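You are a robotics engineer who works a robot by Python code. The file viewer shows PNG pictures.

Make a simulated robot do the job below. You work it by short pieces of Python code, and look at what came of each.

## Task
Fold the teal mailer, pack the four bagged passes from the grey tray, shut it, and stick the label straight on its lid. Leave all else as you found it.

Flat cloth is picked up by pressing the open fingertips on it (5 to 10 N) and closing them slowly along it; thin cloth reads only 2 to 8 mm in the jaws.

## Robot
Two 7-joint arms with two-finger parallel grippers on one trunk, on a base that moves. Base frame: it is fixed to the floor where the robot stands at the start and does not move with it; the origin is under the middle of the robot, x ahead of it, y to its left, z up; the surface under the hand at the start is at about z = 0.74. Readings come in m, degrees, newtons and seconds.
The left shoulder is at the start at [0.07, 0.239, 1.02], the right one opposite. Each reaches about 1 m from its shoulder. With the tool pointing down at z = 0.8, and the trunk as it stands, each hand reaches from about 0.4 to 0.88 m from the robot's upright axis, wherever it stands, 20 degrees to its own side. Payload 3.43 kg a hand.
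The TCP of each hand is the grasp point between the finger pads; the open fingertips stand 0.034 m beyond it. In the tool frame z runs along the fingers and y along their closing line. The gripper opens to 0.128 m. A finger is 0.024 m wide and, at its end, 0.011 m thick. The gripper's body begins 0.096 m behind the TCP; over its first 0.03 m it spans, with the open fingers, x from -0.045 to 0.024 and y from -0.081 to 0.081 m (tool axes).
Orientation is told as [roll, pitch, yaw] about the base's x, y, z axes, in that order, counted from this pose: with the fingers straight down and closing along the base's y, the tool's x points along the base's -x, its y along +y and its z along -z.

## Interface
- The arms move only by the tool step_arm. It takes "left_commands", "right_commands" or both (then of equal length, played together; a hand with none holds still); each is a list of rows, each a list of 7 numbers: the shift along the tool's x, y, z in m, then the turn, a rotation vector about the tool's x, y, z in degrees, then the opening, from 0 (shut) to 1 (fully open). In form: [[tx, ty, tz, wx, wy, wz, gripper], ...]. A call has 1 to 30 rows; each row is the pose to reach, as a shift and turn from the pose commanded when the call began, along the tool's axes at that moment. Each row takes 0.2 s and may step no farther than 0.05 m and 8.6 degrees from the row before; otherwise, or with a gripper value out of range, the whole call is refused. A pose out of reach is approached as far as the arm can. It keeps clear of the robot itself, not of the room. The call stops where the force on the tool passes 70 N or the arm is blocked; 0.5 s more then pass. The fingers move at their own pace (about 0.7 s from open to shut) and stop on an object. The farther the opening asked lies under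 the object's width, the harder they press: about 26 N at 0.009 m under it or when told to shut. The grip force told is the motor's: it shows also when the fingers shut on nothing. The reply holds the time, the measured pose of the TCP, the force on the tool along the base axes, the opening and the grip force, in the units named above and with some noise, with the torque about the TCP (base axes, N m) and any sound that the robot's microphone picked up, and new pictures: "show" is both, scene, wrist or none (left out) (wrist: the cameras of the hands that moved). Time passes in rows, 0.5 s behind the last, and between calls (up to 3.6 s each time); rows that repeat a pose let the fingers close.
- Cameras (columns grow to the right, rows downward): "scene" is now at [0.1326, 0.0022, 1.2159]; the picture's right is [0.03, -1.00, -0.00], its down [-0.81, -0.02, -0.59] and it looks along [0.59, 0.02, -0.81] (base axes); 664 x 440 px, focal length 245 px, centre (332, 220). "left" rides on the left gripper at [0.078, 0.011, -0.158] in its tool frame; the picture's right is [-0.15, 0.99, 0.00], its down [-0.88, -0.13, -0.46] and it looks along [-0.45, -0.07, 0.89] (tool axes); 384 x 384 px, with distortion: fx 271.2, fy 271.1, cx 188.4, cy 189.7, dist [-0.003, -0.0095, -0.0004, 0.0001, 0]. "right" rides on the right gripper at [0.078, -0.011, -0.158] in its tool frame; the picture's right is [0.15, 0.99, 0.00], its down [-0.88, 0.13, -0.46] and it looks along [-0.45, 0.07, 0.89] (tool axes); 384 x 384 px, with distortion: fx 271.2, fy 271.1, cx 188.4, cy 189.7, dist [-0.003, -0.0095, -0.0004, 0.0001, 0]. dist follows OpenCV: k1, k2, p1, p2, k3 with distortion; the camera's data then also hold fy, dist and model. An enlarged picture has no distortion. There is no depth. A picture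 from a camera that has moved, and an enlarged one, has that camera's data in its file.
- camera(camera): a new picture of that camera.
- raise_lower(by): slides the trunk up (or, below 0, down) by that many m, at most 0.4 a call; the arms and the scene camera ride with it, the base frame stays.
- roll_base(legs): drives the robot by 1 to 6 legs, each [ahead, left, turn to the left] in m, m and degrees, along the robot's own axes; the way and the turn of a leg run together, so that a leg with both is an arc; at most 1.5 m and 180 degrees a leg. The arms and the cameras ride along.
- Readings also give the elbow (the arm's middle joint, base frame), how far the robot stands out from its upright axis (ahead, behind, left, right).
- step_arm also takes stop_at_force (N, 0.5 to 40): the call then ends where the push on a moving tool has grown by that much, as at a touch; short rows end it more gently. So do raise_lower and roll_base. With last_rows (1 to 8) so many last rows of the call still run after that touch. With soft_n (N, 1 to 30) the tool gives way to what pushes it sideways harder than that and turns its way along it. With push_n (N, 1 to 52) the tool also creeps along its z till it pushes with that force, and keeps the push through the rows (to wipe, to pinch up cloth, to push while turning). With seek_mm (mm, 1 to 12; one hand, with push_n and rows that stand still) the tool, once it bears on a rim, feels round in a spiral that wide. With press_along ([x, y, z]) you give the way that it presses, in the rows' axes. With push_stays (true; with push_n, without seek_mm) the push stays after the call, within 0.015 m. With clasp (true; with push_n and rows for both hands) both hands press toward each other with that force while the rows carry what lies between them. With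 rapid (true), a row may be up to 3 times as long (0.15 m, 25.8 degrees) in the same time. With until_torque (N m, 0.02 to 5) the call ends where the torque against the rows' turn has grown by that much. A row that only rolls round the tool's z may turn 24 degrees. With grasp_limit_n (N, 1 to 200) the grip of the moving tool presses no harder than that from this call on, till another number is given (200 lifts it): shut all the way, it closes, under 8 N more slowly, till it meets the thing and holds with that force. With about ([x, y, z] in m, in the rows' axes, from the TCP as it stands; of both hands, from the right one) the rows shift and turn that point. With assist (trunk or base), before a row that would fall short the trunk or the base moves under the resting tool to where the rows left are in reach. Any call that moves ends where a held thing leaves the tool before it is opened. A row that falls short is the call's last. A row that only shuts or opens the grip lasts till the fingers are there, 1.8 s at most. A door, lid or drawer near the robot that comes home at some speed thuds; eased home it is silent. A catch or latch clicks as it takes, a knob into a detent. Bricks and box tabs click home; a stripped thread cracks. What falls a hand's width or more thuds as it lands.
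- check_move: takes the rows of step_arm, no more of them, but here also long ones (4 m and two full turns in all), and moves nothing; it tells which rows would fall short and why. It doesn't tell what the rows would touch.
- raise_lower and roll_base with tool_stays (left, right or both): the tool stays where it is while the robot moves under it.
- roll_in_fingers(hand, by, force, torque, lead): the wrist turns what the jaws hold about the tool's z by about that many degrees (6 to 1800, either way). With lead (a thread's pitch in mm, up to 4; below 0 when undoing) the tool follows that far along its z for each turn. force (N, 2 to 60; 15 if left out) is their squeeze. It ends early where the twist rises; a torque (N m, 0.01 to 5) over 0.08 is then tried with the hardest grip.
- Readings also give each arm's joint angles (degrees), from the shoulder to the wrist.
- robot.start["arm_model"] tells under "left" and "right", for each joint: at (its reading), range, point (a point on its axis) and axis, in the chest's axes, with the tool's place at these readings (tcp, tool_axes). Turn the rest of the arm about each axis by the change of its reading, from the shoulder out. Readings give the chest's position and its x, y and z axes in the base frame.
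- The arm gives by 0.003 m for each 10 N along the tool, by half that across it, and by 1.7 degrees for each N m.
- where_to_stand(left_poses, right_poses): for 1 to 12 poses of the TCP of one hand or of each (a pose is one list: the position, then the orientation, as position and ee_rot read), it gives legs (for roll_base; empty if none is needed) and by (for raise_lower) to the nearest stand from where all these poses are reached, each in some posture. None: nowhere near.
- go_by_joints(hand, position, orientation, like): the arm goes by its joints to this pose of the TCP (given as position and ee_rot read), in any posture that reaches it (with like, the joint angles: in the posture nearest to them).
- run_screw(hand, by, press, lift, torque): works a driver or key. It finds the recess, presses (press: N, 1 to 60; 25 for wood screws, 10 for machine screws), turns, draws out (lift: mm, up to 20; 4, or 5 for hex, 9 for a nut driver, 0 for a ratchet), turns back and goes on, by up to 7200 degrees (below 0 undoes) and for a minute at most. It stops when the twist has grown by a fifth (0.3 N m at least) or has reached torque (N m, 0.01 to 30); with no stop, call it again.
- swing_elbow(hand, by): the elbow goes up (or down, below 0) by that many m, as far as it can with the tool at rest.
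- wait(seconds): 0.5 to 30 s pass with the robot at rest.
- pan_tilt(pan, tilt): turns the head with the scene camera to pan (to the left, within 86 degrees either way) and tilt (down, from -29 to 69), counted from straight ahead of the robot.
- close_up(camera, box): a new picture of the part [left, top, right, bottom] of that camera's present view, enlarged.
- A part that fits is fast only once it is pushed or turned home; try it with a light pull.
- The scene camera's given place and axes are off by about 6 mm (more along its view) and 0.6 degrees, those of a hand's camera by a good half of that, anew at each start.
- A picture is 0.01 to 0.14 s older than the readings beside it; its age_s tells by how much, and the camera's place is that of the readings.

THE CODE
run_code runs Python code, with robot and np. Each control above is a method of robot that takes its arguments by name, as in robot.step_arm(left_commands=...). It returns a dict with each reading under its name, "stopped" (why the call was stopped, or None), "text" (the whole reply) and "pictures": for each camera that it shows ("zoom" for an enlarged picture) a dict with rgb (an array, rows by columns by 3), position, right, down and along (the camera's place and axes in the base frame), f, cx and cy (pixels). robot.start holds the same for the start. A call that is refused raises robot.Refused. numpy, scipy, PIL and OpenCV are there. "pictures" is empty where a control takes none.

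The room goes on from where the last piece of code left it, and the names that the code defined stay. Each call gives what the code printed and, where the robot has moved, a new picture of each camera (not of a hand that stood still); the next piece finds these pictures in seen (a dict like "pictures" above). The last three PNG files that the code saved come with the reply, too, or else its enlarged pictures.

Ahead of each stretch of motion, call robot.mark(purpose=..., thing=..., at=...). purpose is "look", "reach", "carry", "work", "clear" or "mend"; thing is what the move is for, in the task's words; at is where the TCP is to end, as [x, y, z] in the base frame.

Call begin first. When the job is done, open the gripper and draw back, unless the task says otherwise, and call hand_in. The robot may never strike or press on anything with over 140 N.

Request:
begin()

```text
The code runs in /workdir/runs/start0.
clock: 0.0
left_position: [0.6953, 0.2295, 0.939]
left_ee_rot: [-0.1, 0.0, 0.0]
left_wrist_force: [-0.1, 0.2, 0.0]
left_moment: [0.02, 0.0, -0.04]
left_grip_width: 0.1281
left_gripper_force: 0.0
left_joint angles: [90.4, 30.0, -64.1, 77.6, 84.1, -115.4, 46.3]
left_elbow: [0.4546, 0.4258, 1.0358]
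right_position: [0.4929, -0.1737, 0.9424]
right_ee_rot: [0.0, 0.0, 0.0]
right_wrist_force: [0.5, 0.9, 0.0]
right_moment: [-0.03, 0.02, 0.02]
right_grip_width: 0.1282
right_gripper_force: 0.0
right_joint angles: [89.2, 36.6, -60.9, 118.9, -76.0, 115.2, -94.7]
right_elbow: [0.4295, -0.4744, 1.0334]
trunk travel left (down, up): [-0.5, 0.44]
robot x, y, heading: [-0.0028, -0.0015, -0.1]
stands out: [0.753, 0.299, 0.515, 0.554]
chest position: [0.0045, 0.0, 1.02]
chest axes: [[1.0, 0.0, -0.0046], [0.0, 1.0, 0.0], [0.0046, 0.0, 1.0]]
head pan, tilt: [1.7, 53.6]
at 0 s; pictures: scene, right, left
```

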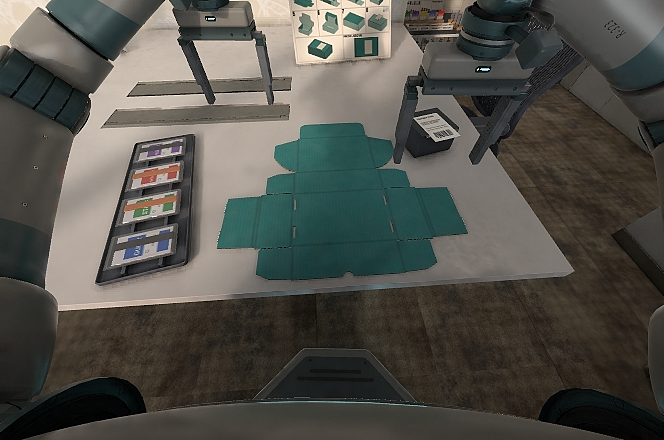

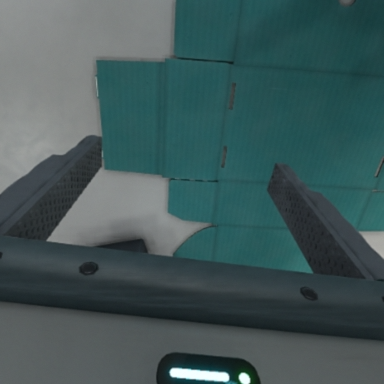

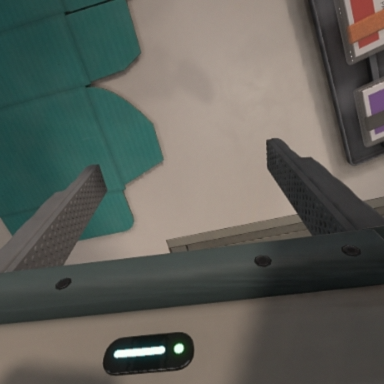

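```python
import json, cv2
from PIL import Image
print(robot.start.keys())
for k,v in robot.start.items():
    if k not in('pictures','text'): print(k, v)
S0=robot.start['pictures']
for k,v in S0.items():
    print(k,{a:b for a,b in v.items() if a!='rgb'})
def zoom(cam,box,name=None):
    r=robot.close_up(camera=cam,box=box)
    p=r['pictures']['zoom']
    if name: Image.fromarray(p['rgb']).save(name)
    return p
z1=zoom('scene',[280,0,400,80],'z1.png')
z2=zoom('scene',[200,105,490,295],'z2.png')
z3=zoom('scene',[80,120,230,295],'z3.png')
print(z1['rgb'].shape,z2['rgb'].shape, {a:b for a,b in z2.items() if a!='rgb'})
```

```text
dict_keys(['stopped', 'text', 'clock', 'left_position', 'left_ee_rot', 'left_wrist_force', 'left_moment', 'left_grip_width', 'left_gripper_force', 'left_joint angles', 'left_elbow', 'right_position', 'right_ee_rot', 'right_wrist_force', 'right_moment', 'right_grip_width', 'right_gripper_force', 'right_joint angles', 'right_elbow', 'trunk travel left (down, up)', 'robot x, y, heading', 'stands out', 'chest position', 'chest axes', 'head pan, tilt', 'pictures', 'arm_model'])
stopped None
clock 0.0
left_position [0.6953, 0.2295, 0.939]
left_ee_rot [-0.1, 0.0, 0.0]
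left_wrist_force [-0.1, 0.2, 0.0]
left_moment [0.02, 0.0, -0.04]
left_grip_width 0.1281
left_gripper_force 0.0
left_joint angles [90.4, 30.0, -64.1, 77.6, 84.1, -115.4, 46.3]
left_elbow [0.4546, 0.4258, 1.0358]
right_position [0.4929, -0.1737, 0.9424]
right_ee_rot [0.0, 0.0, 0.0]
right_wrist_force [0.5, 0.9, 0.0]
right_moment [-0.03, 0.02, 0.02]
right_grip_width 0.1282
right_gripper_force 0.0
right_joint angles [89.2, 36.6, -60.9, 118.9, -76.0, 115.2, -94.7]
right_elbow [0.4295, -0.4744, 1.0334]
trunk travel left (down, up) [-0.5, 0.44]
robot x, y, heading [-0.0028, -0.0015, -0.1]
stands out [0.753, 0.299, 0.515, 0.554]
chest position [0.0045, 0.0, 1.02]
chest axes [[1.0, 0.0, -0.0046], [0.0, 1.0, 0.0], [0.0046, 0.0, 1.0]]
head pan, tilt [1.7, 53.6]
arm_model {'left': {'at': [90.35, 29.97, -64.1, 77.57, 84.14, -115.36, 46.3], 'range': [[-66.0, 170.0], [-23.0, 147.0], [-147.0, 147.0], [2.0, 144.0], [-164.0, 164.0], [-115.0, 115.0], [-172.0, 172.0]], 'point': [[0.0653, 0.1633, 0.0007], [0.0653, 0.2394, 0.0007], [0.1766, 0.3036, 0.0019], [0.4509, 0.428, 0.0191], [0.5423, 0.379, 0.0629], [0.6844, 0.2295, 0.1621], [0.6848, 0.2295, 0.1071]], 'axis': [[0.0, -1.0, 0.0], [-0.0107, 0.0, 0.9999], [-0.8663, -0.4995, -0.0093], [0.2278, -0.3784, -0.8972], [-0.6207, 0.6535, -0.4333], [-0.723, -0.6908, -0.0061], [-0.0082, -0.0002, 1.0]], 'slides': [False, False, False, False, False, False, False], 'tcp': [0.6863, 0.2295, -0.0739], 'tool_axes': [[-1.0, 0.0001, -0.0082], [0.0001, 1.0, 0.0002], [0.0082, 0.0002, -1.0]]}, 'right': {'at': [89.19, 36.64, -60.88, 118.95, -76.01, 115.15, -94.72], 'range': [[-66.0, 170.0], [-23.0, 147.0], [-147.0, 147.0], [2.0, 144.0], [-164.0, 164.0], [-115.0, 115.0], [-172.0, 172.0]], 'point': [[0.0653, -0.1633, 0.0007], [0.0653, -0.2394, 0.0007], [0.1684, -0.3161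, -0.0003], [0.4262, -0.4722, 0.0131], [0.4652, -0.381, 0.0663], [0.4816, -0.1745, 0.1636], [0.4821, -0.1745, 0.1086]], 'axis': [[0.0, -1.0, 0.0], [-0.0095, 0.0, -1.0], [0.8024, -0.5967, -0.0076], [-0.2821, -0.3905, 0.8763], [0.0718, 0.9023, 0.4252], [-0.9965, 0.083, -0.0079], [0.0078, -0.0005, -1.0]], 'slides': [False, False, False, False, False, False, False], 'tcp': [0.4835, -0.1746, -0.0724], 'tool_axes': [[-1.0, 0.0007, -0.0079], [0.0007, 1.0, -0.0005], [0.0078, -0.0005, -1.0]]}}
scene {'position': array([0.1326, 0.0022, 1.2159]), 'right': array([ 2.930e-02, -9.996e-01, -1.000e-04]), 'down': array([-0.8077, -0.0236, -0.5892]), 'along': array([ 0.5889,  0.0174, -0.808 ]), 'f': 245.4, 'cx': 332.0, 'cy': 220.0, 'age_s': 0.093}
right {'position': array([ 0.4146, -0.185 ,  1.102 ]), 'right': array([-1.457e-01,  9.893e-01,  9.000e-04]), 'down': array([0.8819, 0.1294, 0.4532]), 'along': array([ 0.4483,  0.0668, -0.8914]), 'f': 271.2, 'cx': 188.4, 'cy': 189.7, 'fy': 271.1, 'dist': array([-0.003 , -0.0095, -0.0004,  0.0001,  0.    ]), 'model': 'radial', 'age_s': 0.105}
left {'position': array([0.6168, 0.2408, 1.0969]), 'right': array([ 0.144 ,  0.9896, -0.    ]), 'down': array([ 0.8808, -0.1281,  0.4559]), 'along': array([ 0.4511, -0.0658, -0.89  ]), 'f': 271.2, 'cx': 188.4, 'cy': 189.7, 'fy': 271.1, 'dist': array([-0.003 , -0.0095, -0.0004,  0.0001,  0.    ]), 'model': 'radial', 'age_s': 0.11}
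(440, 664, 3) (440, 664, 3) {'position': array([0.1326, 0.0022, 1.2159]), 'right': array([ 2.930e-02, -9.996e-01, -1.000e-04]), 'down': array([-0.8077, -0.0236, -0.5892]), 'along': array([ 0.5889,  0.0174, -0.808 ]), 'f': 562.0, 'cx': 302.2, 'cy': 265.8, 'age_s': 0.093}
at 0 s; pictures: z1.png, z2.png, z3.png
```

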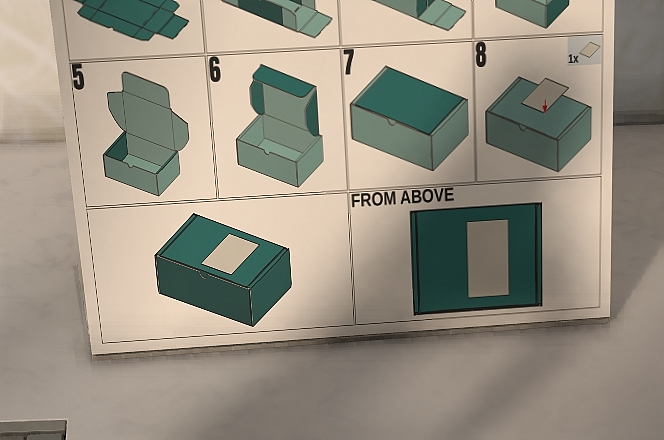

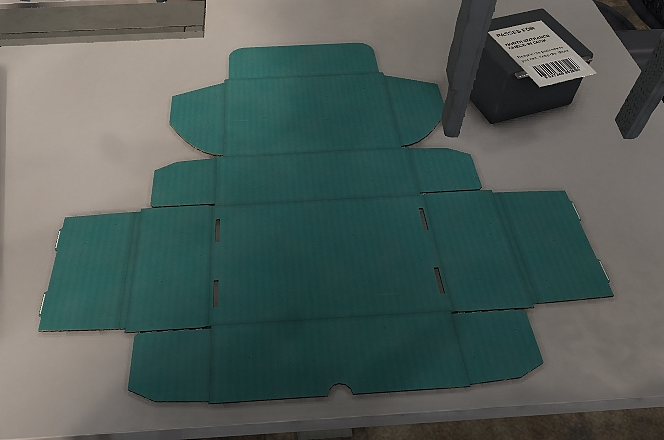

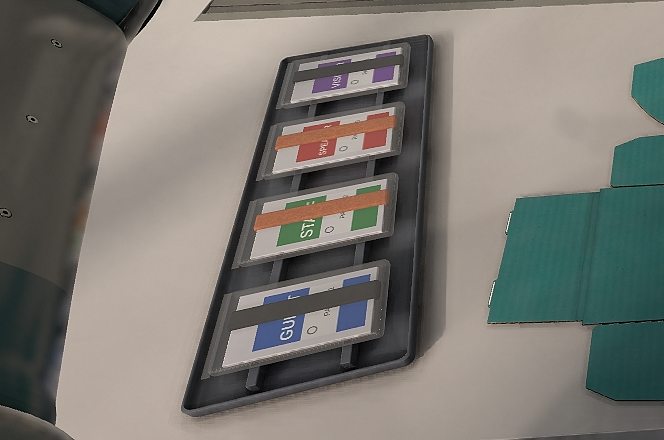

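```python
z4=zoom('scene',[390,95,480,165],'z4.png')
robot.mark(purpose='look',thing='folding sheet',at=list(robot.start['right_position']))
r=robot.pan_tilt(pan=0,tilt=38)
S1=r['pictures']['scene']
print({a:b for a,b in S1.items() if a!='rgb'})
Image.fromarray(S1['rgb']).save('s1.png')
```

```text
{'position': array([ 1.4670e-01, -2.0000e-04,  1.2389e+00]), 'right': array([-0.0017, -1.    ,  0.    ]), 'down': array([-0.6193,  0.001 , -0.7851]), 'along': array([ 0.7851, -0.0013, -0.6193]), 'f': 245.4, 'cx': 332.0, 'cy': 220.0, 'age_s': 0.103}
at 1 s; pictures: scene, z4.png, s1.png
```

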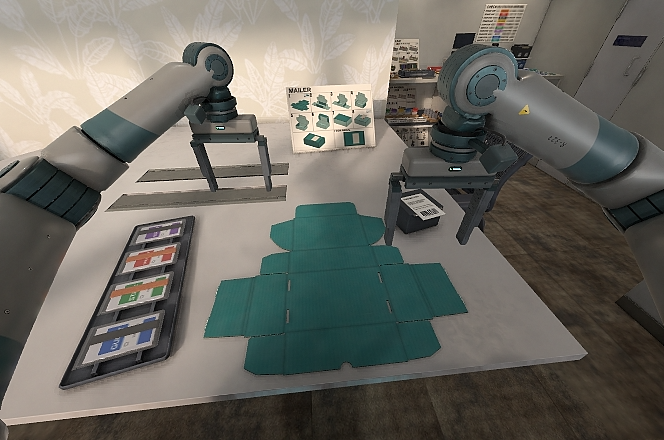

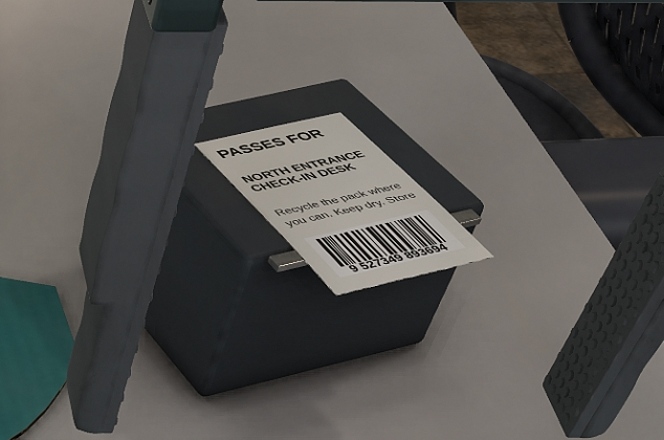

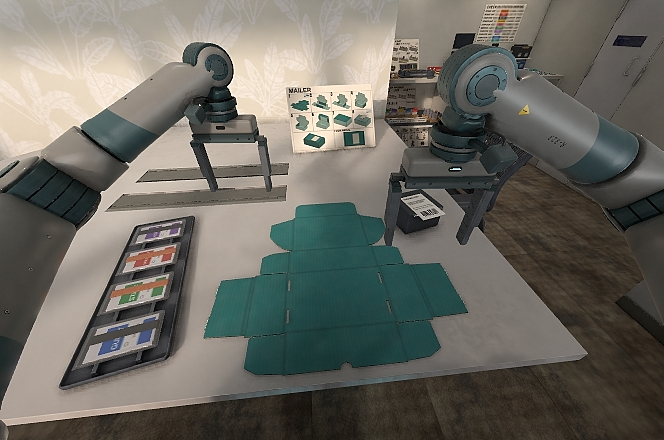

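```python
z=zoom('scene',[280,82,384,157],'z1.png')
z=zoom('scene',[284,84,340,124],'z2.png')
z=zoom('scene',[326,84,382,124],'z3.png')
```

```text
at 1 s; pictures: z1.png, z2.png, z3.png
```

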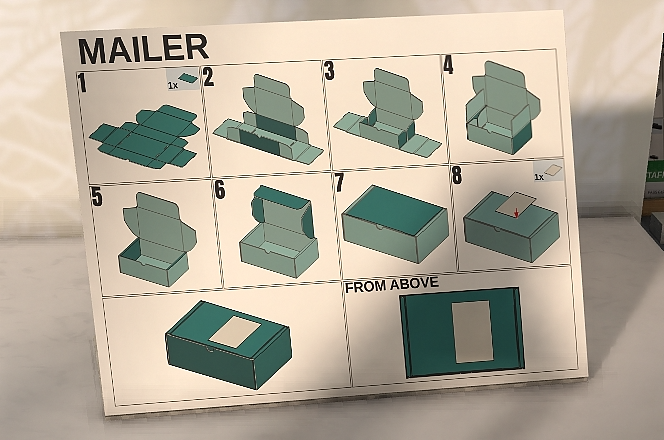

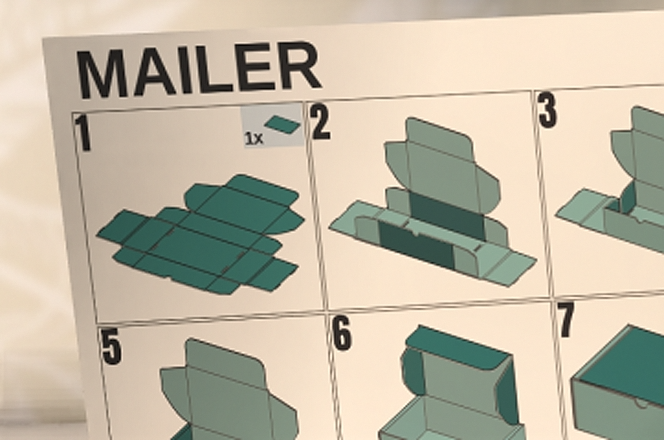

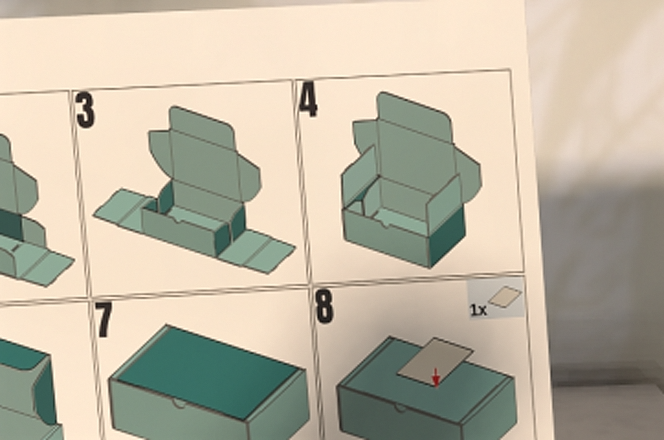

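```python
z=zoom('scene',[95,140,305,240],'z1.png')
z=zoom('scene',[326,115,382,155],'z2.png')
z=zoom('scene',[284,105,340,155],'z3.png')
```

```text
at 1 s; pictures: z1.png, z2.png, z3.png
```

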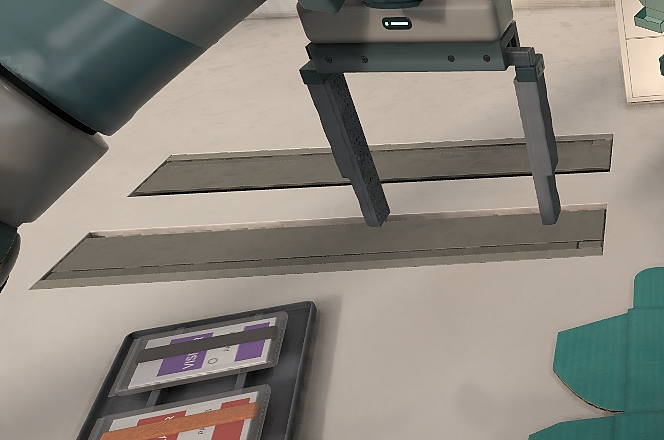

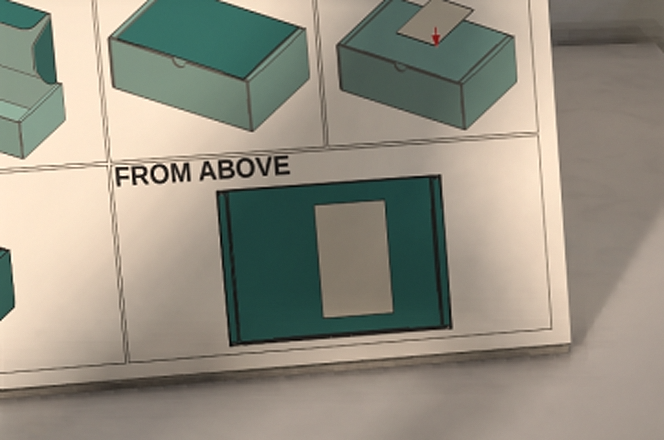

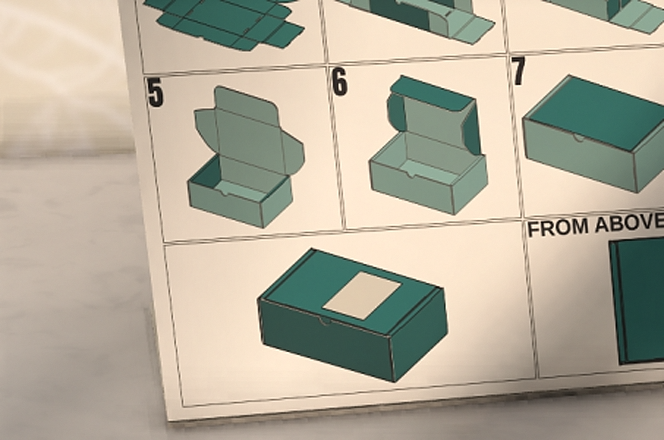

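```python
def ray(p,u,v):
    x=(u-p['cx'])/p['f']; y=(v-p['cy'])/p.get('fy',p['f'])
    if 'dist' in p and p.get('dist') is not None:
        q=cv2.undistortPoints(np.array([[[u,v]]],float),np.array([[p['f'],0,p['cx']],[0,p.get('fy',p['f']),p['cy']],[0,0,1]]),np.array(p['dist'],float))[0,0]
        x,y=q
    d=np.array(p['along'])+x*np.array(p['right'])+y*np.array(p['down'])
    return np.array(p['position']),d/np.linalg.norm(d)
def onz(p,u,v,z):
    o,d=ray(p,u,v); return o+d*(z-o[2])/d[2]
def proj(p,P):
    P=np.asarray(P,float); q=P-np.array(p['position'])
    a=q@np.array(p['along']); x=q@np.array(p['right'])/a; y=q@np.array(p['down'])/a
    if 'dist' in p and p.get('dist') is not None:
        k1,k2,p1,p2,k3=p['dist']; r2=x*x+y*y; g=1+k1*r2+k2*r2*r2+k3*r2**3
        x,y=x*g+2*p1*x*y+p2*(r2+2*x*x), y*g+p1*(r2+2*y*y)+2*p2*x*y
    return np.stack([p['cx']+p['f']*x,p['cy']+p.get('fy',p['f'])*y],-1)
def tri(*obs):
    A=np.zeros((3,3));b=np.zeros(3);R=[]
    for p,u,v in obs:
        o,d=ray(p,u,v);M=np.eye(3)-np.outer(d,d);A+=M;b+=M@o;R.append((o,M))
    X=np.linalg.solve(A,b)
    return X,[round(float(np.linalg.norm(M@(X-o))),4) for o,M in R]
def ortho(ps,x0,x1,y0,y1,z,res=0.0005,grid=0.02,name=None,gain=1.0):
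    if isinstance(ps,dict): ps=[ps]
    xs=np.arange(x1,x0,-res); ys=np.arange(y1,y0,-res)
    X,Y=np.meshgrid(xs,ys,indexing='ij'); P=np.stack([X,Y,np.full_like(X,z)],-1)
    out=np.zeros(X.shape+(3,),np.uint8)
    for p in ps:
        uv=proj(p,P).astype(np.float32); h,w=p['rgb'].shape[:2]
        im=cv2.remap(np.ascontiguousarray(p['rgb']),uv[...,0]-0.5,uv[...,1]-0.5,cv2.INTER_CUBIC)
        m=(uv[...,0]>1)&(uv[...,0]<w-2)&(uv[...,1]>1)&(uv[...,1]<h-2)
        out[m]=im[m]
    out=np.clip(out.astype(float)*gain,0,255).astype(np.uint8)
    if grid:
        for x in np.arange(np.ceil(x0/grid)*grid,x1,grid):
            i=int(round((x1-x)/res)); cv2.line(out,(0,i),(8,i),(255,255,0),1); cv2.putText(out,'%.2f'%x,(10,i+4),0,0.35,(255,255,0),1)
            for y in np.arange(np.ceil(y0/grid)*grid,y1,grid):
                j=int(round((y1-y)/res)); cv2.circle(out,(j,i),1,(255,255,0),-1)
        for y in np.arange(np.ceil(y0/grid)*grid,y1,grid):
            j=int(round((y1-y)/res)); cv2.putText(out,'%.2f'%y,(j-14,10),0,0.33,(255,255,0),1)
    if name: Image.fromarray(out).save(name)
    return out
tiles=[]
for l in (195,290,385):
    for t in (195,255,315):
        tiles.append(zoom('scene',[l-5,t-4,l+100,t+66]))
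T0=tiles
o=ortho(tiles,0.33,0.80,-0.32,0.24,0.742,name='o1.png',gain=1.6)
print(o.shape)
```

```text
(940, 1120, 3)
at 1 s; pictures: o1.png
```

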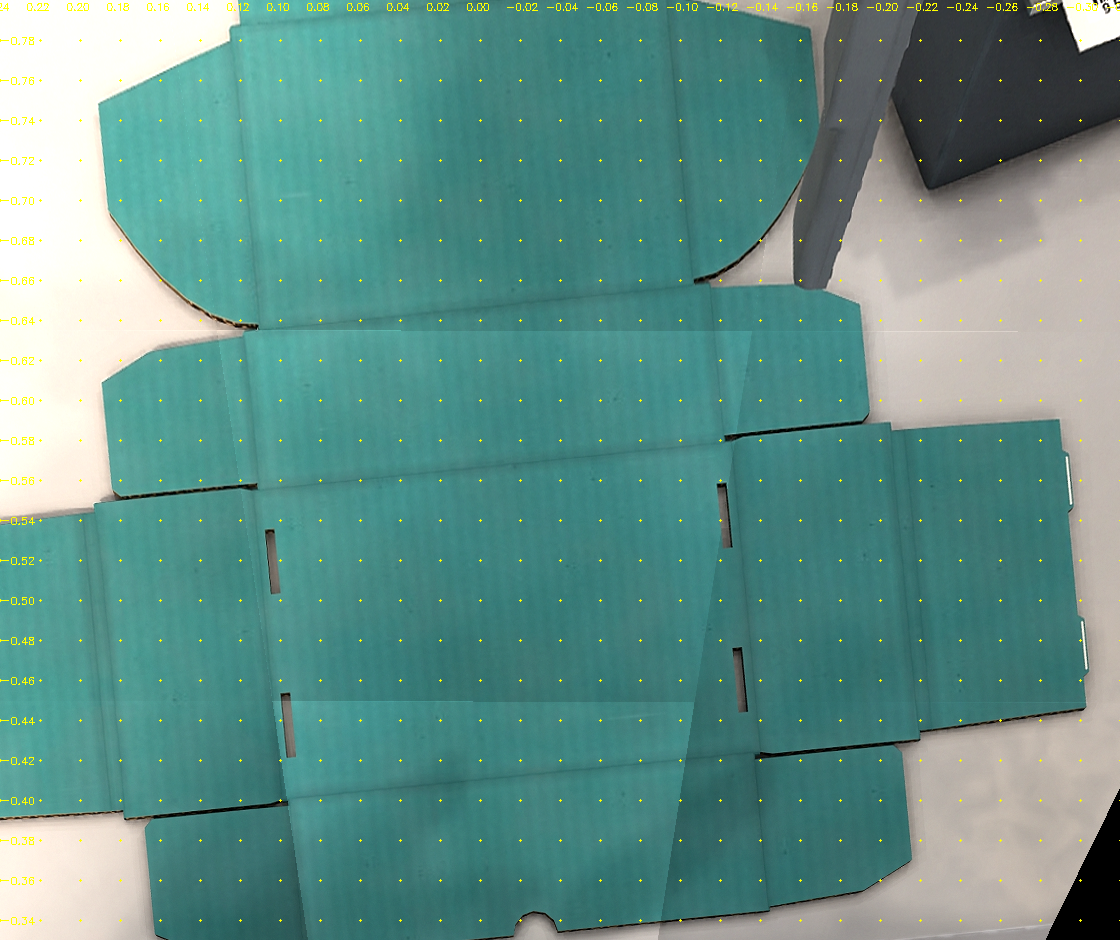

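```python
big=zoom('scene',[170,185,500,400])
o=ortho([big]+T0,0.28,0.88,-0.36,0.32,0.742,res=0.0006,name='o1.png',gain=1.5)
zr=zoom('right',[60,0,384,300]); zl=zoom('left',[0,0,280,280])
o=ortho([zr],0.28,0.88,-0.36,0.32,0.742,res=0.0006,name='o2.png',gain=1.8)
o=ortho([zl],0.28,0.88,-0.36,0.32,0.742,res=0.0006,name='o3.png',gain=1.8)
```

```text
at 1 s; pictures: o1.png, o2.png, o3.png
```

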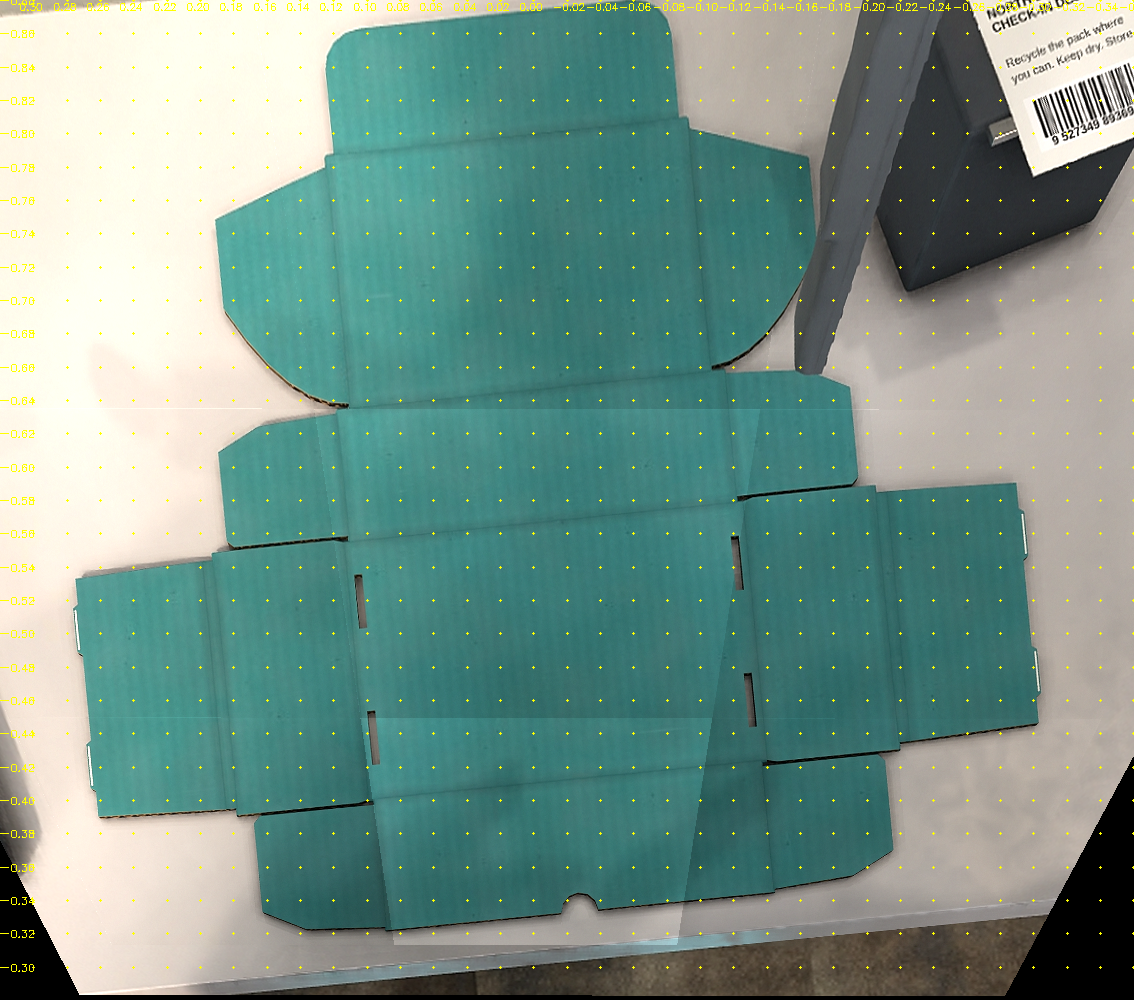

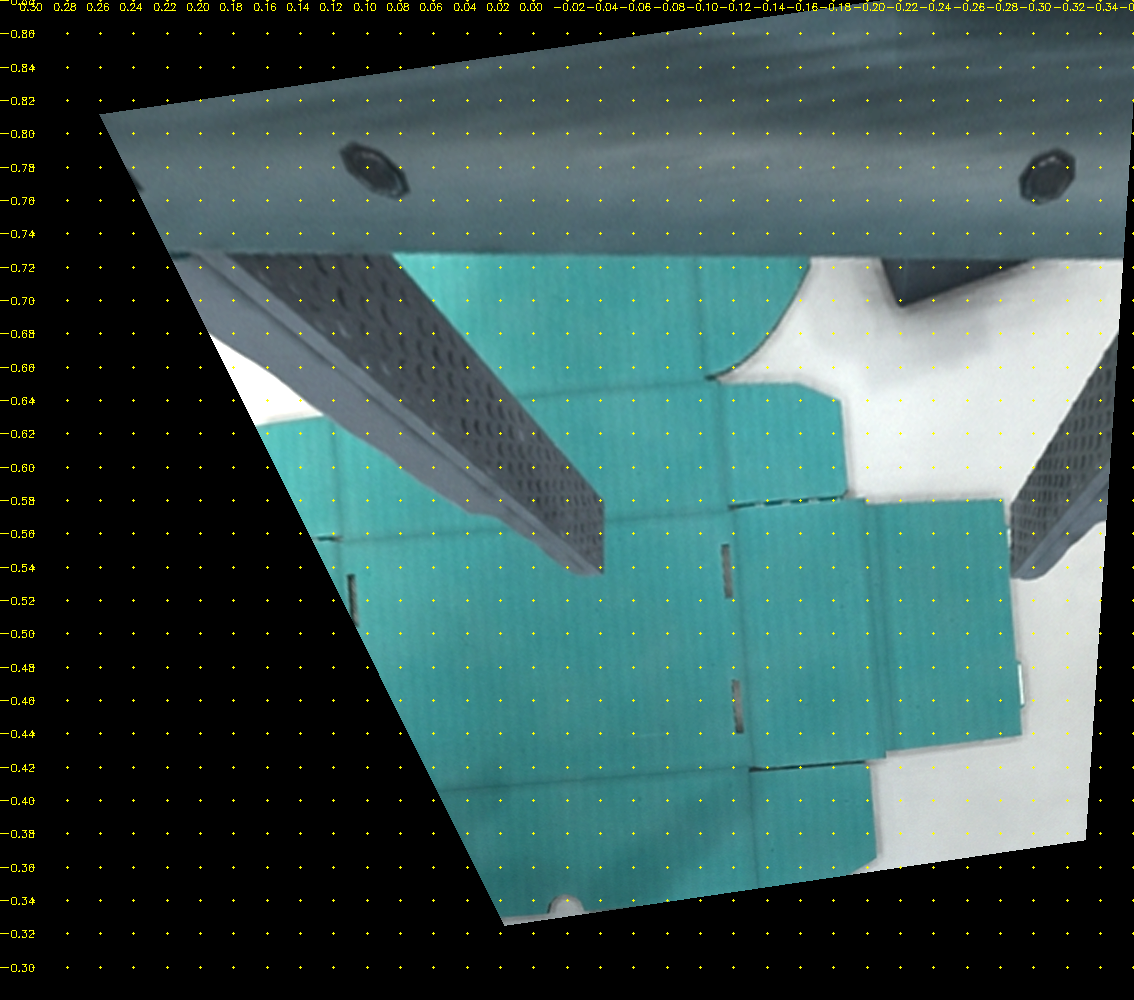

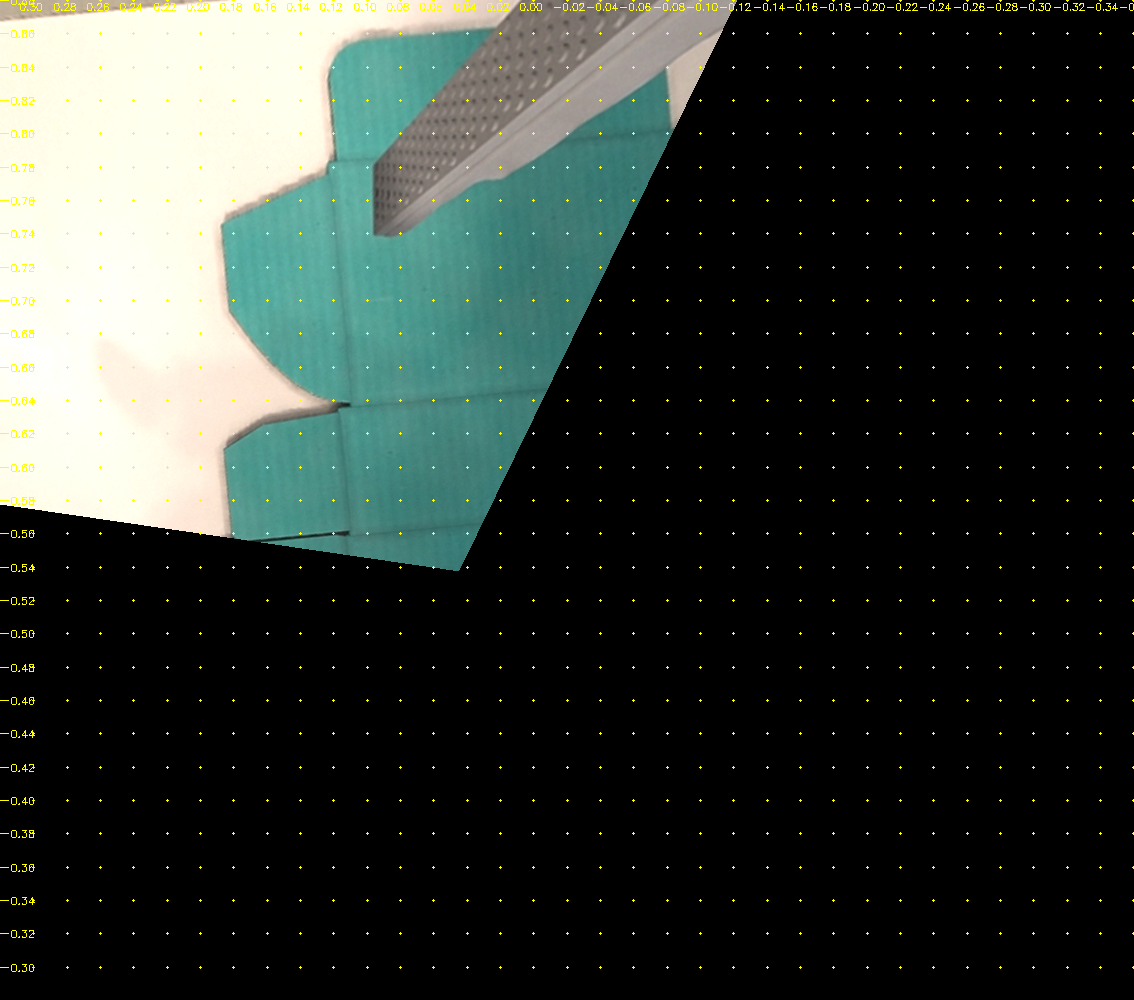

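```python
def zz(cam,box,name,gain=1.5,up=1.5):
    p=zoom(cam,box)
    im=np.clip(p['rgb'].astype(float)*gain,0,255).astype(np.uint8)
    im=cv2.resize(im,None,fx=up,fy=up,interpolation=cv2.INTER_CUBIC)
    Image.fromarray(im).save(name); return p
a=zz('scene',[195,270,305,345],'z1.png')
b=zz('scene',[375,255,485,330],'z2.png')
c=zz('scene',[235,320,365,400],'z3.png')
```

```text
at 1 s; pictures: z1.png, z2.png, z3.png
```

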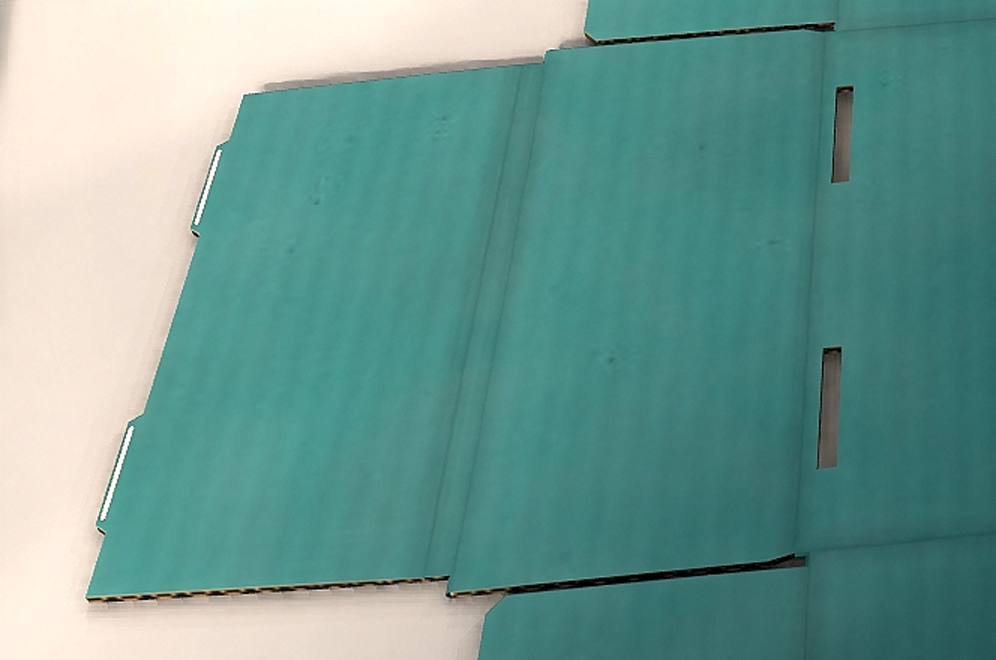

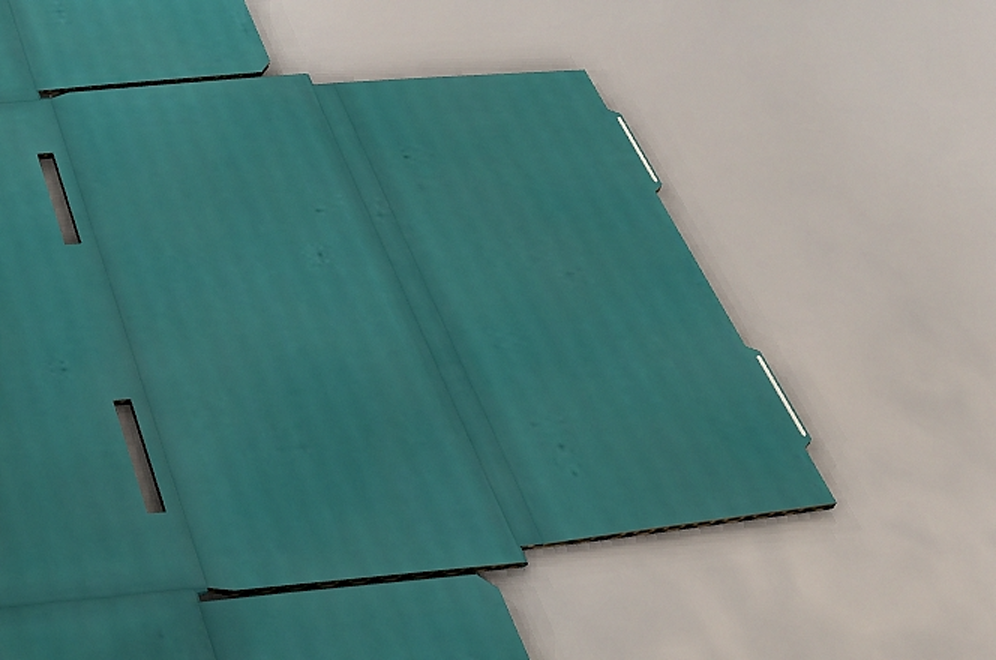

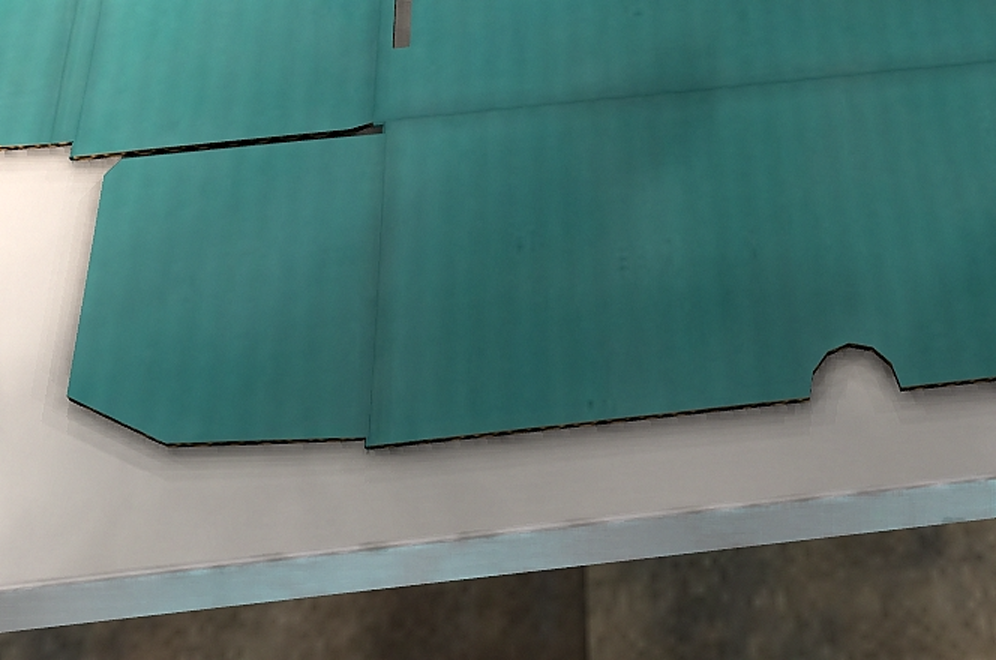

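```python
a=zz('scene',[255,195,400,285],'z1.png')
b=zz('right',[85,40,245,200],'z2.png',gain=1.8,up=2)
c=zz('left',[40,0,200,160],'z3.png',up=2)
```

```text
at 1 s; pictures: z1.png, z2.png, z3.png
```

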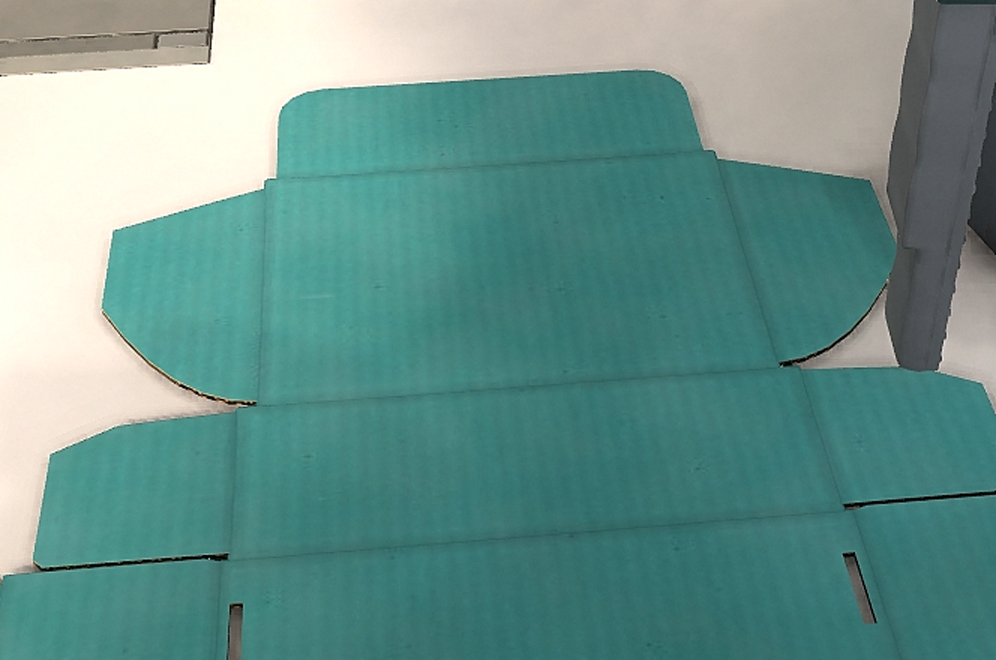

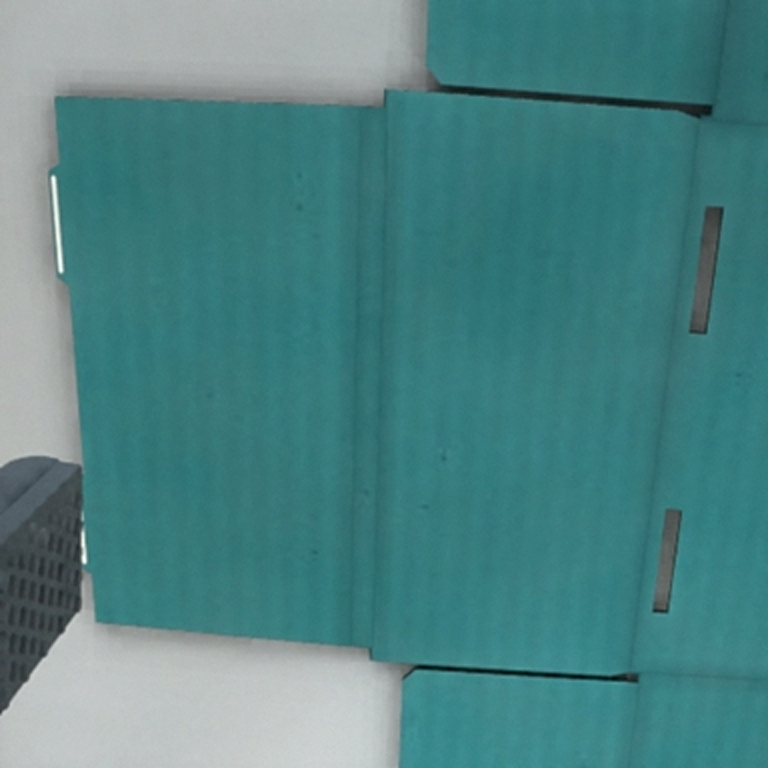

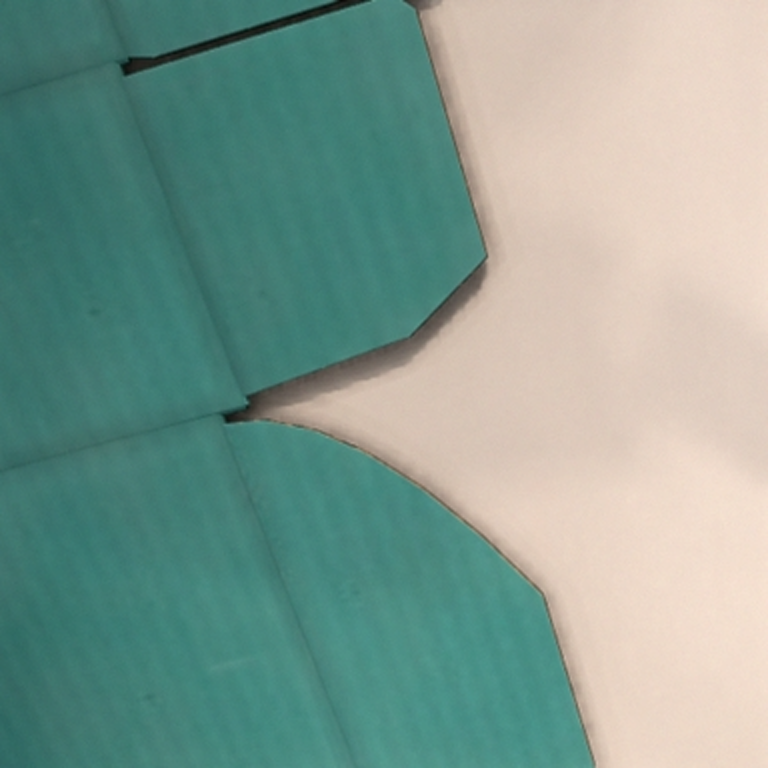

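```python
from scipy.spatial.transform import Rotation as Rot, Slerp
R0=np.diag([-1.,1,-1])
def e2R(e): return Rot.from_euler('xyz',e,degrees=True).as_matrix()@R0
def R2e(R): return Rot.from_matrix(R@R0.T).as_euler('xyz',degrees=True)
def rv(axis,deg): 
    axis=np.asarray(axis,float); return Rot.from_rotvec(axis/np.linalg.norm(axis)*np.radians(deg)).as_matrix()
AM=robot.start['arm_model']
def fk(h,q,full=False):
    m=AM[h]; R=np.eye(3); t=np.zeros(3); pts=[];axs=[]
    for i in range(7):
        p=R@np.array(m['point'][i])+t; ax=R@np.array(m['axis'][i]); pts.append(p); axs.append(ax/np.linalg.norm(ax))
        Ri=rv(ax,q[i]-m['at'][i]); R=Ri@R; t=Ri@(t-p)+p
    P=R@np.array(m['tcp'])+t; TR=R@np.array(m['tool_axes']).T
    return (P,TR,np.array(pts),np.array(axs)) if full else (P,TR)
def ik(h,P,R,q0,chest,it=150):
    lo,hi=np.array(AM[h]['range']).T; q=np.array(q0,float); P=np.array(P)-np.array(chest); mid=(lo+hi)/2; half=(hi-lo)/2
    for k in range(it):
        p,r,pts,axs=fk(h,q,True)
        e=np.r_[P-p,0.3*Rot.from_matrix(R@r.T).as_rotvec()]
        J=np.vstack([np.cross(axs,p-pts).T,0.3*axs.T])
        Ji=J.T@np.linalg.inv(J@J.T+1e-4*np.eye(6))
        g=-((q-mid)/half)**5*0.3*(k<it-15)
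        dq=Ji@e+(np.eye(7)-Ji@J)@g
        dq*=min(1,0.2/(np.abs(dq).max()+1e-9))
        q=np.clip(q+np.degrees(dq),lo,hi)
    p,r,pts,axs=fk(h,q,True)
    err=np.linalg.norm(P-p)+0.3*np.linalg.norm(Rot.from_matrix(R@r.T).as_rotvec())
    return q,err,float(np.min(np.minimum(q-lo,hi-q))),pts+np.array(chest)
tr=[zoom('scene',[55,290,185,395]),zoom('scene',[90,210,205,305])]
o=ortho(tr,0.32,0.82,0.26,0.54,0.755,res=0.0005,name='o1.png',gain=1.2)
a=zz('scene',[372,165,492,250],'z2.png',gain=1.8)
b=zz('scene',[175,120,290,200],'z3.png',gain=1.5)
```

```text
at 1 s; pictures: o1.png, z2.png, z3.png
```

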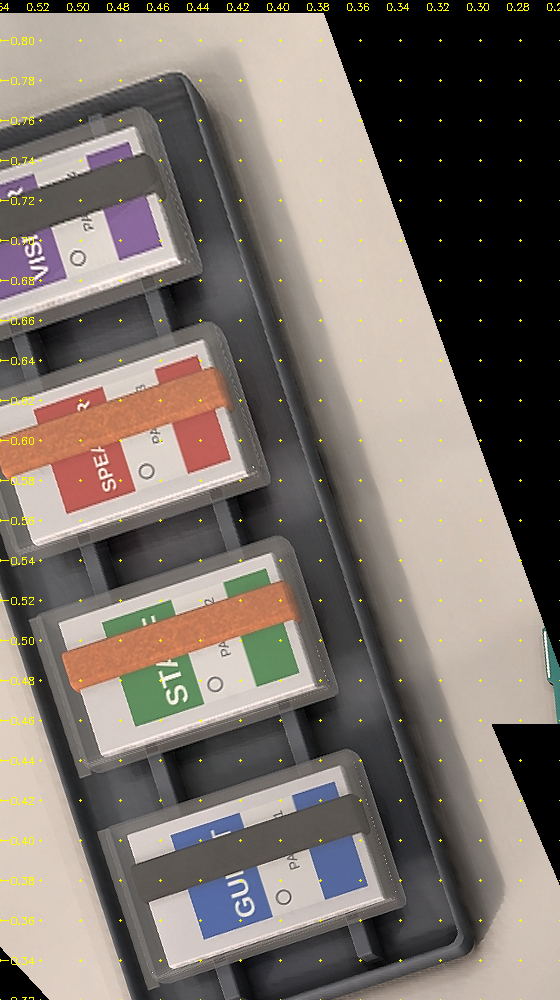

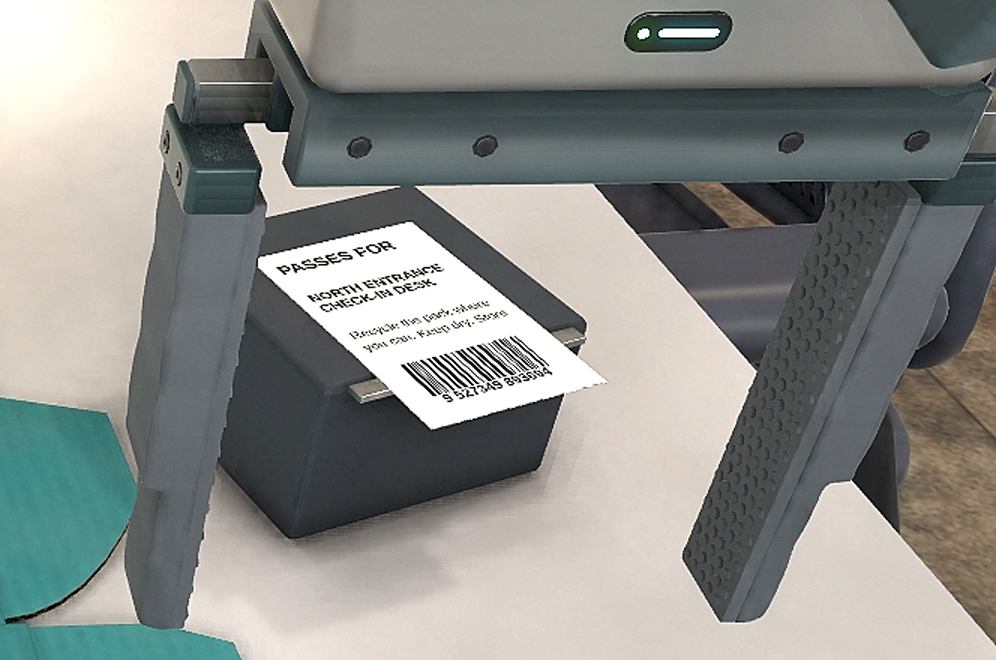

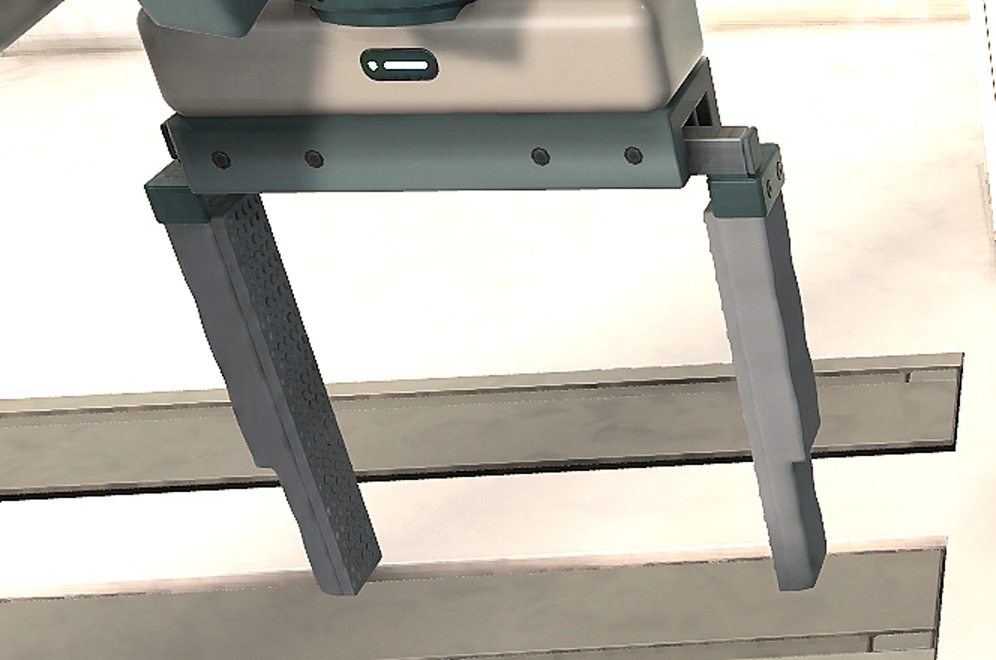

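```python
st=r
def tips(h,st):
    P=np.array(st[h+'_position']);R=e2R(st[h+'_ee_rot']);w=st[h+'_grip_width']/2
    return {(sx,sy):P+R@np.array([0.012*sx,w*sy,0.034]) for sx in(1,-1) for sy in (1,-1)}
print(st['left_position'],st['left_ee_rot'],st['right_position'],st['right_ee_rot'])
for h,p in (('right',a),('left',b)):
    print(h,{k:(proj(p,v)*1.5).round(1).tolist() for k,v in tips(h,st).items()})
ims=[]
HZ={}
for h in('right','left'):
    row=[]
    for sy in(-1,1):
        T=tips(h,st); c=(proj(S0[h],T[(1,sy)])+proj(S0[h],T[(-1,sy)]))/2
        p=zoom(h,[int(c[0]-32),int(c[1]-32),int(c[0]+32),int(c[1]+32)]); HZ[h,sy]=p
        im=np.clip(p['rgb']*1.8,0,255).astype(np.uint8).copy()
        for sx in(1,-1):
            u=proj(p,T[(sx,sy)]); cv2.circle(im,(int(u[0]),int(u[1])),3,(255,0,0),-1); print(h,sx,sy,u.round(1),p['f'])
        row.append(im)
    ims.append(np.hstack(row))
Image.fromarray(np.vstack(ims)).save('c1.png')
```

```text
[0.6955, 0.2294, 0.939] [-0.1, 0.0, 0.0] [0.4929, -0.1737, 0.9426] [0.0, 0.0, 0.0]
right {(1, 1): [165.7, 640.2], (1, -1): [688.4, 639.6], (-1, 1): [148.3, 573.6], (-1, -1): [650.7, 573.1]}
left {(1, 1): [369.1, 599.5], (1, -1): [782.2, 598.6], (-1, 1): [396.6, 559.6], (-1, -1): [797.7, 558.6]}
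right 1 -1 [197.4 104.3] 1624.2
right -1 -1 [196.2 283.8] 1624.2
right 1 1 [223.2 108.9] 1624.2
right -1 1 [172.1 274.2] 1624.2
left 1 -1 [171.6 110.5] 1624.2
left -1 -1 [223.2 276.7] 1624.2
left 1 1 [191.7 105.9] 1624.2
left -1 1 [192.4 286.1] 1624.2
at 1 s; pictures: c1.png
```

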